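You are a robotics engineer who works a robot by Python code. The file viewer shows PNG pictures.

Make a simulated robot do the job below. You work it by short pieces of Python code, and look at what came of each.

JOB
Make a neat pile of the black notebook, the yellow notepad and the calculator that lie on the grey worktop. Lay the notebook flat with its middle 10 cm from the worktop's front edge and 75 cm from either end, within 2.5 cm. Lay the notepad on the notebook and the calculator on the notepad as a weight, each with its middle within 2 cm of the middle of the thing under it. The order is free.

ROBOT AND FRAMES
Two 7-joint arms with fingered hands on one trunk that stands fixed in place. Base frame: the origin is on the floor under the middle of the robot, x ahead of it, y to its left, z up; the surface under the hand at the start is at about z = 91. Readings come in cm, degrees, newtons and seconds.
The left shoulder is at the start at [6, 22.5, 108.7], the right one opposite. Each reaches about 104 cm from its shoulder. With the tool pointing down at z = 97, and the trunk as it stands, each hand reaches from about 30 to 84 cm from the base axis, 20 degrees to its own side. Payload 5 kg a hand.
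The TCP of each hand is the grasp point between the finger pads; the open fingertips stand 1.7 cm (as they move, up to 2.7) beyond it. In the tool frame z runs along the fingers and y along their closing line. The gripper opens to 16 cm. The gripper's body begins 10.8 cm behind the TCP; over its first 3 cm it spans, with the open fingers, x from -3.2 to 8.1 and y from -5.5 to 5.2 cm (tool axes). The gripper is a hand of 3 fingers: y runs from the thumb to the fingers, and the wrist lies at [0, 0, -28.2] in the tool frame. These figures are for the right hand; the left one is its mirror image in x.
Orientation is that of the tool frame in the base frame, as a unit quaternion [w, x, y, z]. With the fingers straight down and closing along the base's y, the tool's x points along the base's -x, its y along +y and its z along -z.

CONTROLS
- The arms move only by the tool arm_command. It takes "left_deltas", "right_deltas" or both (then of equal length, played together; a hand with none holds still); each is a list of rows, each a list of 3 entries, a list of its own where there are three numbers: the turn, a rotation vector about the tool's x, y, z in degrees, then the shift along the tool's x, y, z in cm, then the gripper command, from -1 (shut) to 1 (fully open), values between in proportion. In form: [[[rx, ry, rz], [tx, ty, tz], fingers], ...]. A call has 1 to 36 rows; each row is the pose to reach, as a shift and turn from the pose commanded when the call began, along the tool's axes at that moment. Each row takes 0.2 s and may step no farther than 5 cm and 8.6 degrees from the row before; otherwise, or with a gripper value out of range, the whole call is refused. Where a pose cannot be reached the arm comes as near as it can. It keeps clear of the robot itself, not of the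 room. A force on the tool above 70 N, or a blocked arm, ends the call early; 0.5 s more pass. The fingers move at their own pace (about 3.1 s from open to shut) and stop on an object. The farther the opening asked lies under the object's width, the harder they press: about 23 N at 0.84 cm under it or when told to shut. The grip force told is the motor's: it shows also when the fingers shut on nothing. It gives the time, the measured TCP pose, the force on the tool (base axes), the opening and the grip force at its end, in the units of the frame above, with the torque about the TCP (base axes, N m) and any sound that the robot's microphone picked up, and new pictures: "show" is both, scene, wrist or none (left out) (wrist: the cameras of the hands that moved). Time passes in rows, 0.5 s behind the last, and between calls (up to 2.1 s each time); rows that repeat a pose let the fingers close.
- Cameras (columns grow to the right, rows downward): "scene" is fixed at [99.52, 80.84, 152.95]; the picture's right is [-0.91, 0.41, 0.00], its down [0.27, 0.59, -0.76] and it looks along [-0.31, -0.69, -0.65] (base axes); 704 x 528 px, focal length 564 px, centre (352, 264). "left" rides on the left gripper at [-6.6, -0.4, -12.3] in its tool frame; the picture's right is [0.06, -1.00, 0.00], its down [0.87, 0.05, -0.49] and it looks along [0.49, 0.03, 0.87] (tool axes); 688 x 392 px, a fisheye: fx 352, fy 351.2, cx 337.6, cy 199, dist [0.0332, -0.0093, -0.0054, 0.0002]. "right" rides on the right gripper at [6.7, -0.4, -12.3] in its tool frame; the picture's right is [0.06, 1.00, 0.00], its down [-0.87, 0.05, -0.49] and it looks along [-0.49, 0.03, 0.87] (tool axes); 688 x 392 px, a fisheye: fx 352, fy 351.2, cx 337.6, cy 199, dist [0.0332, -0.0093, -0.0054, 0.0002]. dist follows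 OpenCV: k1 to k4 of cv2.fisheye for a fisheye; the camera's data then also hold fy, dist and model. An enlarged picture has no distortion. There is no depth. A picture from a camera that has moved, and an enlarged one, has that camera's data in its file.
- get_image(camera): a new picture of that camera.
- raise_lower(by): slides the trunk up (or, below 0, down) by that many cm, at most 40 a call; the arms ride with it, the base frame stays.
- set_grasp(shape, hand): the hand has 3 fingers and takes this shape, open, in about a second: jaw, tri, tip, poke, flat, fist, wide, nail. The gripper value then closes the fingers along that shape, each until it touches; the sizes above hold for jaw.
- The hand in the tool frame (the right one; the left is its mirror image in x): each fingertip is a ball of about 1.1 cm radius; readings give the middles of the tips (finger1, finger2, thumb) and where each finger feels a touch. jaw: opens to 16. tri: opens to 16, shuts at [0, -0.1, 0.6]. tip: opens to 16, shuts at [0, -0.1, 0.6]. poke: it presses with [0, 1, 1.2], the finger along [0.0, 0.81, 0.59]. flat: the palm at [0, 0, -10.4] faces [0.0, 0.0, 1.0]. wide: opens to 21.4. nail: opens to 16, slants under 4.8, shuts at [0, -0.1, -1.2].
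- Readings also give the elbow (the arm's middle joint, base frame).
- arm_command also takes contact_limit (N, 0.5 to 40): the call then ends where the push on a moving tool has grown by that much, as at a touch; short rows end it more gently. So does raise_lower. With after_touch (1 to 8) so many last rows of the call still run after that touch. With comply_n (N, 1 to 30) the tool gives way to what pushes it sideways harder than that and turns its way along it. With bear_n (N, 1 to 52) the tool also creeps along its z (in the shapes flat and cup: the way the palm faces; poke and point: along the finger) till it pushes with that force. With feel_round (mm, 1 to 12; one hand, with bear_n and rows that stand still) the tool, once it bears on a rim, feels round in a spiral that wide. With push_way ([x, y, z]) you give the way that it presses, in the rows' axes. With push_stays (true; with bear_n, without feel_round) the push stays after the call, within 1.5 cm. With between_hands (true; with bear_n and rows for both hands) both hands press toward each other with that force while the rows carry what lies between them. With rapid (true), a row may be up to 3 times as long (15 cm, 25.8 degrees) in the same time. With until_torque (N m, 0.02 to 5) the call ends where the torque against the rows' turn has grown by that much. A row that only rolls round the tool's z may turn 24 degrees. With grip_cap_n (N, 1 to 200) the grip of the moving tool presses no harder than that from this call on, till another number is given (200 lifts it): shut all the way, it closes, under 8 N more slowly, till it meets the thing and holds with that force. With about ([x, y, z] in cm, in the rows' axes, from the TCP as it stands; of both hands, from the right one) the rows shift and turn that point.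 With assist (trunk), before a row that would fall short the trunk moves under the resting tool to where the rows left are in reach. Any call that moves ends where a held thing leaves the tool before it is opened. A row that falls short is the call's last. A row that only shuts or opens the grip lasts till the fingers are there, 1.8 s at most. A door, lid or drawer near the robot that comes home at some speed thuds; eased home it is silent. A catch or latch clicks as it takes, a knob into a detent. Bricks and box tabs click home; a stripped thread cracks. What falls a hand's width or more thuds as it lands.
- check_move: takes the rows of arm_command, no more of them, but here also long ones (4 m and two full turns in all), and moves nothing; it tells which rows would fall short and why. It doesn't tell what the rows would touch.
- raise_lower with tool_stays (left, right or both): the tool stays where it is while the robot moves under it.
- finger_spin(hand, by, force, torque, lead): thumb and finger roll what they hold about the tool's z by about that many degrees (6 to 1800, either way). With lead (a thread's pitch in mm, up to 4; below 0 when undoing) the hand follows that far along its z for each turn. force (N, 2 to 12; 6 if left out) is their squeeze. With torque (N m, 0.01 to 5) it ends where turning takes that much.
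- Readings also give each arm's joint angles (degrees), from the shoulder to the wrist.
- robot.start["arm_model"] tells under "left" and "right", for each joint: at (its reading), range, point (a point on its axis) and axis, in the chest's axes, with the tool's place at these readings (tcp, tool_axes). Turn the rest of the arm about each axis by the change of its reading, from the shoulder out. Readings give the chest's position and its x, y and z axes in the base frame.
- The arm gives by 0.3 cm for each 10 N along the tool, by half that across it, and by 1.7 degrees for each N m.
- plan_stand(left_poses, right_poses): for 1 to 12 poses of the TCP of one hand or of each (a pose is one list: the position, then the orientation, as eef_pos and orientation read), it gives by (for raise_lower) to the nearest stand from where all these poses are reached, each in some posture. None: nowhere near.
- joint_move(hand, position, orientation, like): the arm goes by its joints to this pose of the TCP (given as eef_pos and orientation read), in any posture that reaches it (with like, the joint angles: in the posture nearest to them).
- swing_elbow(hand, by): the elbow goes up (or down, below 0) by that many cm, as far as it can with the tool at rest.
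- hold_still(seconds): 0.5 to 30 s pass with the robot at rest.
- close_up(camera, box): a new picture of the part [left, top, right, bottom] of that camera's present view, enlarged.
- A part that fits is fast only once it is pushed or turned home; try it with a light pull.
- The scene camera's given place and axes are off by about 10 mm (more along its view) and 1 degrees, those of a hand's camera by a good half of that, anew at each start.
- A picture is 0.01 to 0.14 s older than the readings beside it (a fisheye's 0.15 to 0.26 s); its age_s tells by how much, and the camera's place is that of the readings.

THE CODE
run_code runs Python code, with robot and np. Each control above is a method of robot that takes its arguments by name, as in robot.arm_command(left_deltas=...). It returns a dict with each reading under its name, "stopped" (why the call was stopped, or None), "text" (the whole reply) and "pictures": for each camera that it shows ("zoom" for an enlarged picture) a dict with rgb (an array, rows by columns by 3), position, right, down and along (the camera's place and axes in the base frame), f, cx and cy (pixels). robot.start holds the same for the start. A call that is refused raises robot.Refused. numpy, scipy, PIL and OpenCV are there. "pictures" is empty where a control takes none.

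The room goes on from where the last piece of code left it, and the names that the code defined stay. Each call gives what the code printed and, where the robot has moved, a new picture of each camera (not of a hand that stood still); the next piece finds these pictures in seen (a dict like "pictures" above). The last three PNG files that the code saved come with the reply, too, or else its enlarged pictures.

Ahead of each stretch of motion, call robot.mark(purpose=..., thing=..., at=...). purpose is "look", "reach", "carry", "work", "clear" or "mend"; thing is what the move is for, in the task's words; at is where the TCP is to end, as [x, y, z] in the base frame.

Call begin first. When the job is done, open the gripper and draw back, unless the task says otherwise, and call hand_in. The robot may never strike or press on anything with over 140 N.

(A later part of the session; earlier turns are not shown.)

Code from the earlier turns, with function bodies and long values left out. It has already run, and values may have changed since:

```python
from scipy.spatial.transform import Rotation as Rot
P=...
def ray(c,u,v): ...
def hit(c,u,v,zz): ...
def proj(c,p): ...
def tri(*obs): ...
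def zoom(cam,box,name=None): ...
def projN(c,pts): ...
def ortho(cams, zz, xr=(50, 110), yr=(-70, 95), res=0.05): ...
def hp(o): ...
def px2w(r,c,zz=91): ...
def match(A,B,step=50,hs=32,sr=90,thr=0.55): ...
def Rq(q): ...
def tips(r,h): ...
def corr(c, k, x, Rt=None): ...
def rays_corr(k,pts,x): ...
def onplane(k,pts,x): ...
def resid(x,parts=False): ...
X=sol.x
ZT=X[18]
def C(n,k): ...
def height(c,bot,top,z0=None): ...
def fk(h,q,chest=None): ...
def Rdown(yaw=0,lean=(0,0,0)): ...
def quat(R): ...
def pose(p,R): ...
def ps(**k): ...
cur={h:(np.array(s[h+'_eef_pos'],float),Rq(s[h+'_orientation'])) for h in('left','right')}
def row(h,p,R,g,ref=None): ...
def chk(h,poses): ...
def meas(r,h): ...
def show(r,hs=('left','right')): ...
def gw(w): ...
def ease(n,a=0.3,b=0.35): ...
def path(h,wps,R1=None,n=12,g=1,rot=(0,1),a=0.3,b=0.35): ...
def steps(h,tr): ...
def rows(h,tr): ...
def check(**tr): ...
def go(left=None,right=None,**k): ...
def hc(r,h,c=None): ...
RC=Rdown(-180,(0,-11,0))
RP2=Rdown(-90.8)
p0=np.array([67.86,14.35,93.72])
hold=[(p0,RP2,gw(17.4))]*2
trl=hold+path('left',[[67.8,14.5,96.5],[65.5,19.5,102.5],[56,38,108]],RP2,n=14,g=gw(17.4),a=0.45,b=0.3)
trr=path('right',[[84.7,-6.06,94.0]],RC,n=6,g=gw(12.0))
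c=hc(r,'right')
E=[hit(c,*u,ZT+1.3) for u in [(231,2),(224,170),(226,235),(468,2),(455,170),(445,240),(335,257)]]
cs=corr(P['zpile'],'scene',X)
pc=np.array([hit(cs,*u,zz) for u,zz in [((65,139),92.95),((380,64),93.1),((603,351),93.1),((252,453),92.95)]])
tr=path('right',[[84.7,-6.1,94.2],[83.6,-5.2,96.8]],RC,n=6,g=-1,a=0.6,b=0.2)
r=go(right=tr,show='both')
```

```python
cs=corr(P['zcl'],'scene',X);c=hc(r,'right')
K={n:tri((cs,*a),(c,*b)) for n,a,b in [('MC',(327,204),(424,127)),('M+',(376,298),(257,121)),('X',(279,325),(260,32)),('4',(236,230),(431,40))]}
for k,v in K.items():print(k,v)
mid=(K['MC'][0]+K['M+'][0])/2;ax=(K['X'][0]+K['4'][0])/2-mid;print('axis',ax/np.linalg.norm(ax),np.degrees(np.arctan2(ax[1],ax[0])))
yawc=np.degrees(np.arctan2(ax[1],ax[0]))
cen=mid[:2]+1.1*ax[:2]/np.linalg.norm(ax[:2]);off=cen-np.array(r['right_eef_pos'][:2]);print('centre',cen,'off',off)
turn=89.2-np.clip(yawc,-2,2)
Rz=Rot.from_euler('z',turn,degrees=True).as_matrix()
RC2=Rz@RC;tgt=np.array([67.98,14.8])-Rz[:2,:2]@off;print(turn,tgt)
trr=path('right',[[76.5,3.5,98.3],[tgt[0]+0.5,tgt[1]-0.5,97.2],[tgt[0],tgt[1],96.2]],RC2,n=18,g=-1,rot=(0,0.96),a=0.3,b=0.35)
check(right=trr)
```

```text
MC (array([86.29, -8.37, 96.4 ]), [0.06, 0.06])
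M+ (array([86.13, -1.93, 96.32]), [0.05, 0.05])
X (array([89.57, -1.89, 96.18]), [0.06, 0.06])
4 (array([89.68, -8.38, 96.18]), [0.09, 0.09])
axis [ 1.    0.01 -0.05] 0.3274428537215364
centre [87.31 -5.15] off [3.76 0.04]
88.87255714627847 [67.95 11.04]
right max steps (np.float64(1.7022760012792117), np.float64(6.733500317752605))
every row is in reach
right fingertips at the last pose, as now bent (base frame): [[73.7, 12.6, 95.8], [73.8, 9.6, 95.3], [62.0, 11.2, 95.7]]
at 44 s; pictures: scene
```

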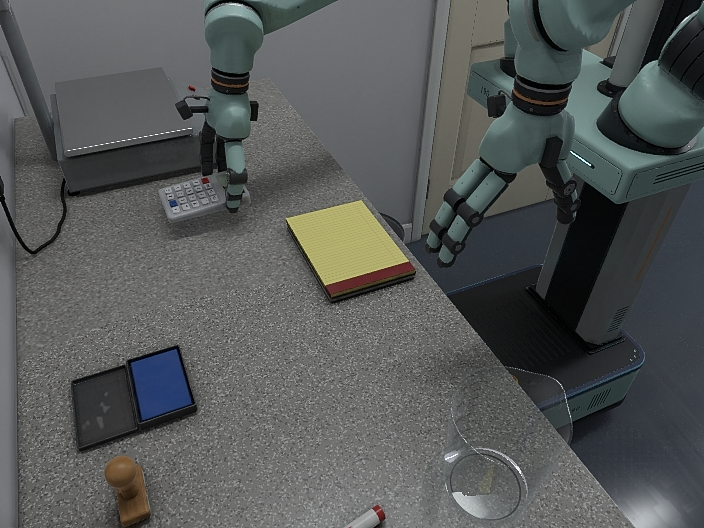

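```python
r=go(right=trr,show='both');print(tips(r,'right'))
zoom('scene',[270,185,440,312],'tmp')
```

```text
t 47.8 stopped None
t: 47.8
right_eef_pos: [68.0, 11.01, 96.35]
right_orientation: [-0.069, 0.71, 0.697, 0.065]
right_contact_force: [0.5, 0.5, -2.1]
right_torque: [0.0, -0.02, -0.02]
right_finger_gap: 9.51
right_gripper_force: 16.0
right_shape: wide
right_fingertips: [[1.59, 5.82, 0.69], [-1.53, 5.89, 0.47], [0.02, -5.87, 0.49]]
right_touch: [[1.45, 4.96, 0.79], [-1.55, 5.0, 0.65], [0.02, -5.05, 0.53]]
right_joint angles: [-27.4, 64.9, -6.2, 63.9, -20.8, 64.8, 10.0]
right_elbow: [39.97, -11.04, 138.04]
right joints allow a turn about the tool's z of: [220.0, -200.0]
trunk travel left (down, up): [-58.2, 0.8]
chest position: [0.01, 0.04, 119.4]
chest axes: [[1.0, 0.0, -0.0003], [0.0, 1.0, -0.0001], [0.0003, 0.0001, 1.0]]
[[73.85 12.6  95.93]
 [73.86  9.49 95.56]
 [62.13 11.23 95.92]]
at 48 s; pictures: scene, right, 173_zoom.png
```

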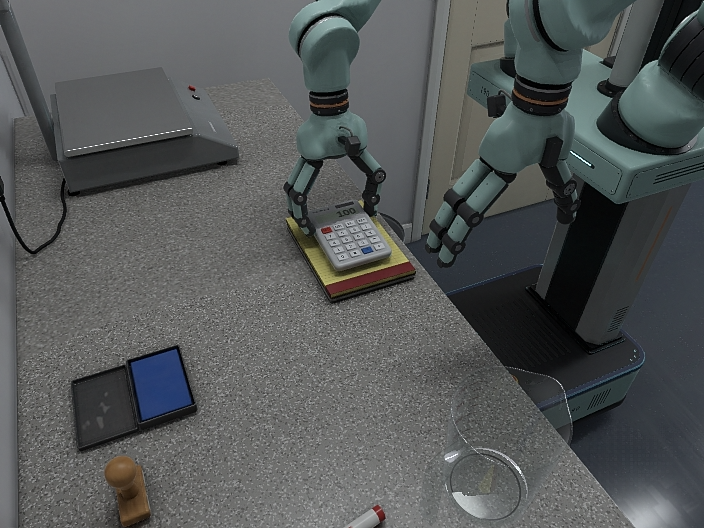

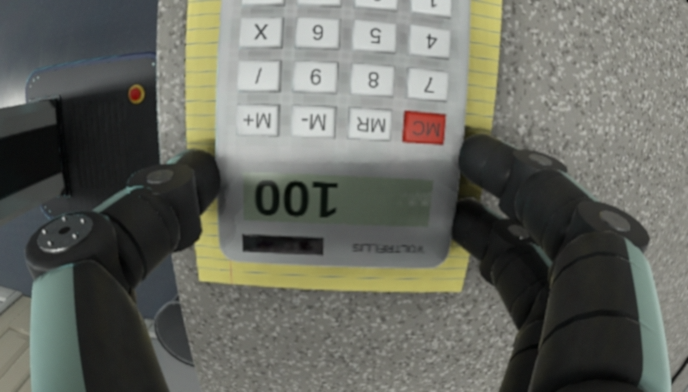

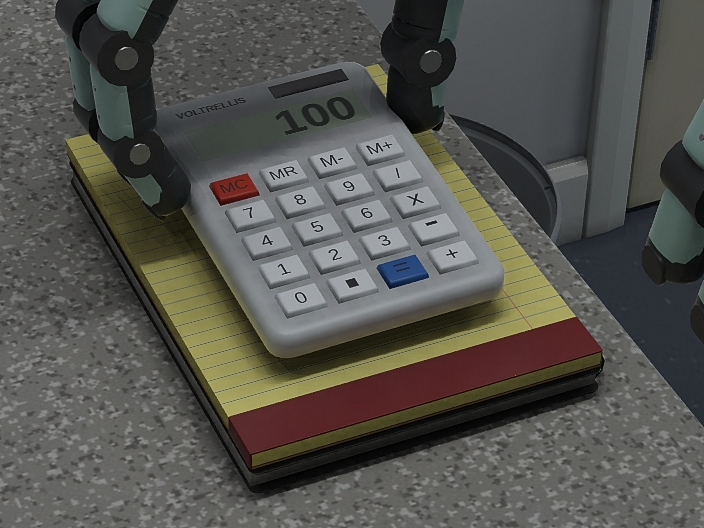

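```python
cs=corr(P['tmp'],'scene',X);c=hc(r,'right')
K={n:tri((cs,*a),(c,*b)) for n,a,b in [('MC',(234,185),(424,127)),('M+',(380,148),(257,121)),('X',(415,199),(260,32)),('4',(266,240),(431,40))]}
for k,v in K.items():print(k,v)
mid=(K['MC'][0]+K['M+'][0])/2;ax=(K['X'][0]+K['4'][0])/2-mid
cen=mid[:2]+1.1*ax[:2]/np.linalg.norm(ax[:2]);print(cen,np.degrees(np.arctan2(ax[1],ax[0])))
print('pad by hand cam',hit(c,198,282,93.1),hit(c,463,292,92.95))
d=np.clip(np.array([67.98,14.8])-cen,-0.5,0.5);print(d)
p0=cur['right'][0].copy()
tr=[(np.array([p0[0]+d[0]*min(1,(i+1)/2),p0[1]+d[1]*min(1,(i+1)/2),zz]),RC2,-1) for i,zz in enumerate([95.9,95.6,95.42,95.28,95.16,95.04,94.92,94.8])]
r=go(right=tr,contact_limit=2.5,show='both');print(tips(r,'right'))
zoom('scene',[270,185,440,312],'tmp')
```

```text
MC (array([71.29, 13.56, 96.12]), [0.01, 0.01])
M+ (array([64.87, 13.55, 96.05]), [0.04, 0.04])
X (array([64.92, 16.97, 95.87]), [0.03, 0.03])
4 (array([71.38, 16.95, 95.85]), [0.02, 0.02])
[68.1  14.65] 88.83590076513055
pad by hand cam [60.47  4.32 93.1 ] [75.61  4.09 92.95]
[-0.12  0.15]
t 49.6 stopped stopped in row 6 (right hand): the force on the tool changed by as much as was asked; the commanded pose now lies on the row's line, as far along as the tool got
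t: 49.6
right_eef_pos: [67.79, 11.22, 95.41]
right_orientation: [-0.068, 0.712, 0.696, 0.068]
right_contact_force: [0.0, -0.4, -1.7]
right_torque: [0.01, -0.04, 0.0]
right_finger_gap: 9.5
right_gripper_force: 15.9
right_shape: wide
right_fingertips: [[1.59, 5.82, 0.69], [-1.52, 5.78, 0.68], [0.02, -5.87, 0.49]]
right_touch: [[1.55, 5.0, 0.75], [-1.47, 5.01, 0.58], [0.05, -5.04, 0.56]]
right_joint angles: [-27.4, 65.4, -6.1, 64.4, -20.5, 63.4, 10.6]
right_elbow: [40.23, -10.92, 138.03]
right joints allow a turn about the tool's z of: [220.0, -200.0]
trunk travel left (down, up): [-58.2, 0.8]
chest position: [0.0, 0.04, 119.4]
chest axes: [[1.0, 0.0, -0.0001], [0.0, 1.0, -0.0001], [0.0001, 0.0001, 1.0]]
stopped in row 6 (right hand): the force on the tool changed by as much as was asked; the commanded pose now lies on the row's line, as far along as the tool got
[[73.65 12.78 95.02]
 [73.54  9.73 94.44]
 [61.92 11.47 94.95]]
at 50 s; pictures: scene, right, 176_zoom.png
```

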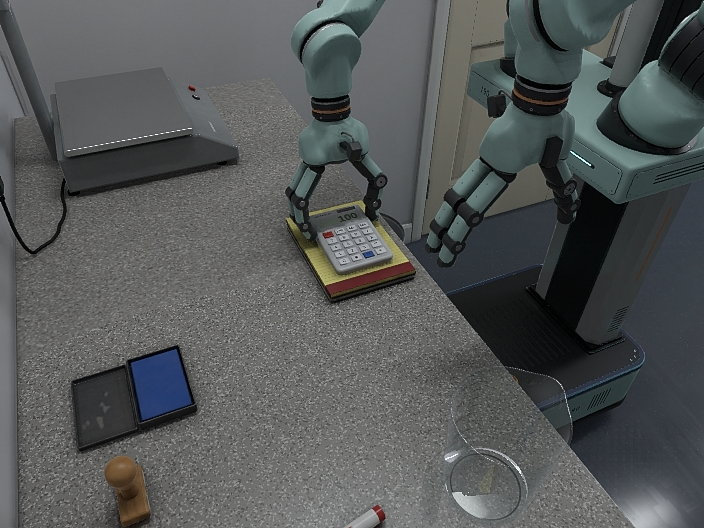

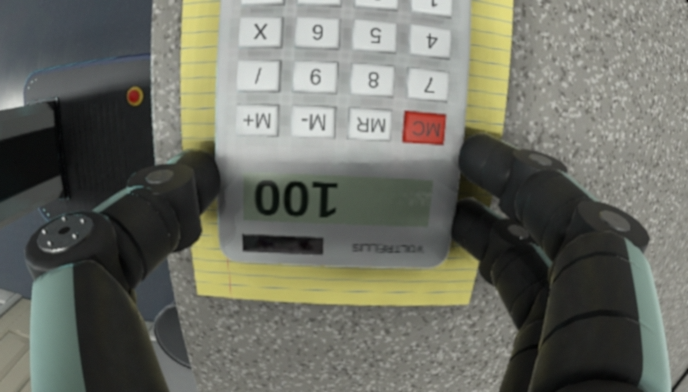

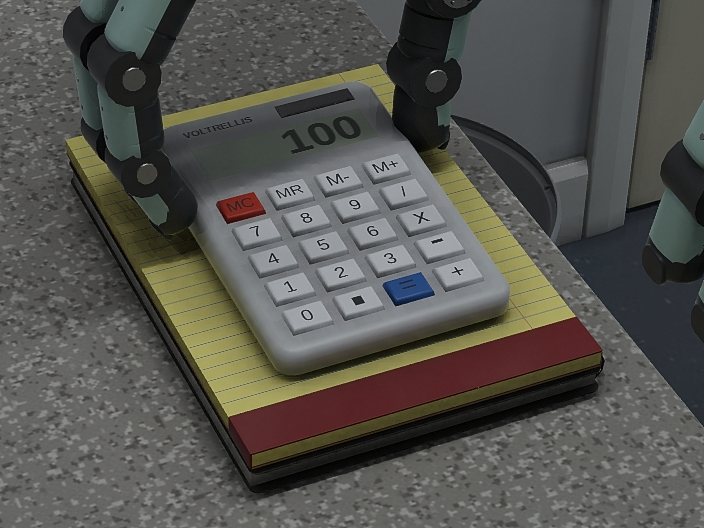

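```python
robot.mark(purpose='clear',thing='calculator',at=[58,-8,109])
p0=np.array([67.76,11.2,95.28]);cur['right']=(p0,RC2)
hold=[(p0+[0,0,-0.06],RC2,gw(13.0)),(p0+[0,0,-0.06],RC2,gw(13.0)),(p0,RC2,gw(13.0))]
trr=hold+path('right',[[67.7,10.8,98.5],[66,6.5,104],[58,-8,109]],RC2,n=13,g=lambda e:gw(13+3*min(1,3*e)),a=0.45,b=0.3)
if check(right=trr):
    r=go(right=trr,show='both')
zoom('scene',[270,185,440,312],'zfin')
robot.get_image(camera='left');
```

```text
right max steps (np.float64(2.974313054416575), np.float64(1.4747910781465013e-14))
every row is in reach
right fingertips at the last pose, as now bent (base frame): [[64.0, -6.5, 108.7], [63.9, -9.5, 108.2], [52.2, -7.9, 108.6]]
t 54.4 stopped None
t: 54.4
right_eef_pos: [58.19, -7.99, 109.0]
right_orientation: [-0.068, 0.708, 0.7, 0.068]
right_contact_force: [0.2, -0.6, 1.2]
right_torque: [0.02, 0.01, -0.03]
right_finger_gap: 15.96
right_gripper_force: 0.0
right_shape: wide
right_fingertips: [[1.56, 9.1, 0.71], [-1.4, 9.01, 0.63], [0.0, -9.2, 0.48]]
right_joint angles: [-21.5, 31.4, -8.4, 97.7, -22.3, 62.5, 1.4]
right_elbow: [28.98, -25.54, 152.79]
right joints allow a turn about the tool's z of: [280.0, -200.0]
trunk travel left (down, up): [-58.2, 0.8]
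chest position: [-0.01, 0.04, 119.4]
chest axes: [[1.0, 0.0, -0.0001], [0.0, 1.0, -0.0001], [0.0001, 0.0001, 1.0]]
at 54 s; pictures: scene, right, 180_zoom.png
```

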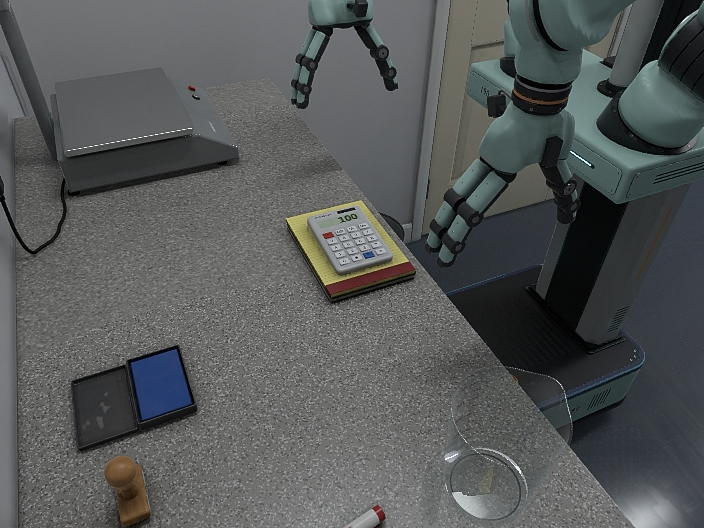

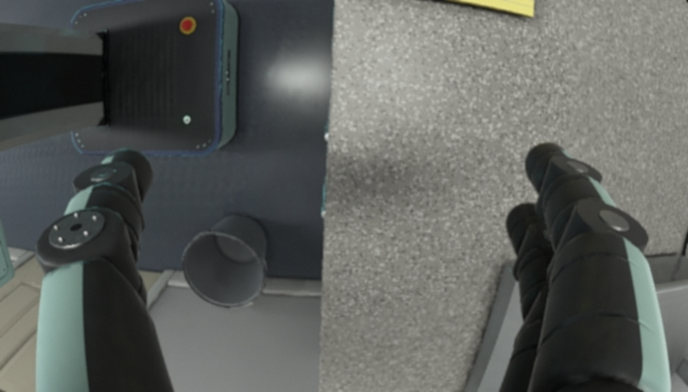

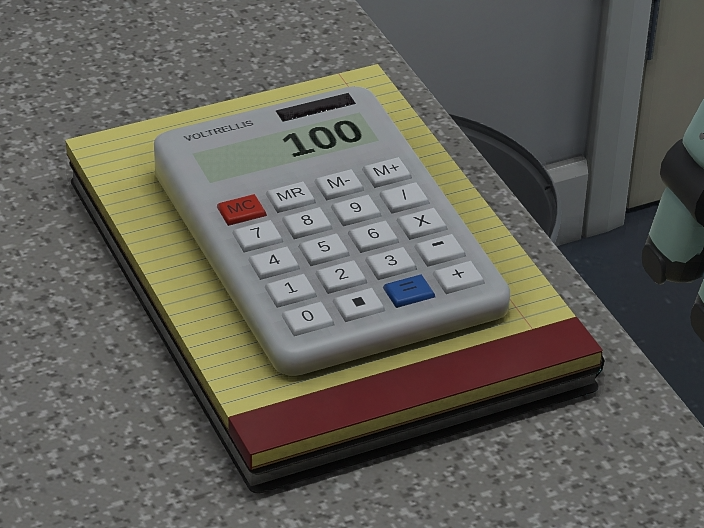

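```python
cs=corr(P['zfin'],'scene',X)
pc=np.array([hit(cs,*u,zz) for u,zz in [((65,139),92.95),((380,64),93.1),((603,351),93.1),((252,453),92.95)]]);print('pad',pc.mean(0))
nb=np.array([hit(cs,*u,ZT) for u in [(70,181),(251,494),(600,390)]]);print('nb bottom corners',nb,'mid',(nb[0]+nb[2])/2)
k=(hit(cs,241,206,94.9)+hit(cs,386,169,94.9))/2;print('calc middle',k[:2]+[0,1.1])
print('front edge',[hit(cs,*u,ZT) for u in [(358,2),(570,260),(702,425)]])
m=(nb[0]+nb[2])/2;print('from ends',m[1]+59.8,89.8-m[1])
```

```text
pad [67.92 14.64 93.02]
nb bottom corners [[75.28  4.41 91.06]
 [75.53 25.17 91.06]
 [60.66 25.4  91.06]] mid [67.97 14.91 91.06]
calc middle [67.75 14.64]
front edge [array([57.8 , -3.4 , 91.06]), array([57.85, 17.85, 91.06]), array([58.  , 28.74, 91.06])]
from ends 74.70507351986782 74.89492648013217
at 54 s; pictures: none, as the robot has not moved
```

Request:
hand_in()

```text
Handed in.
```

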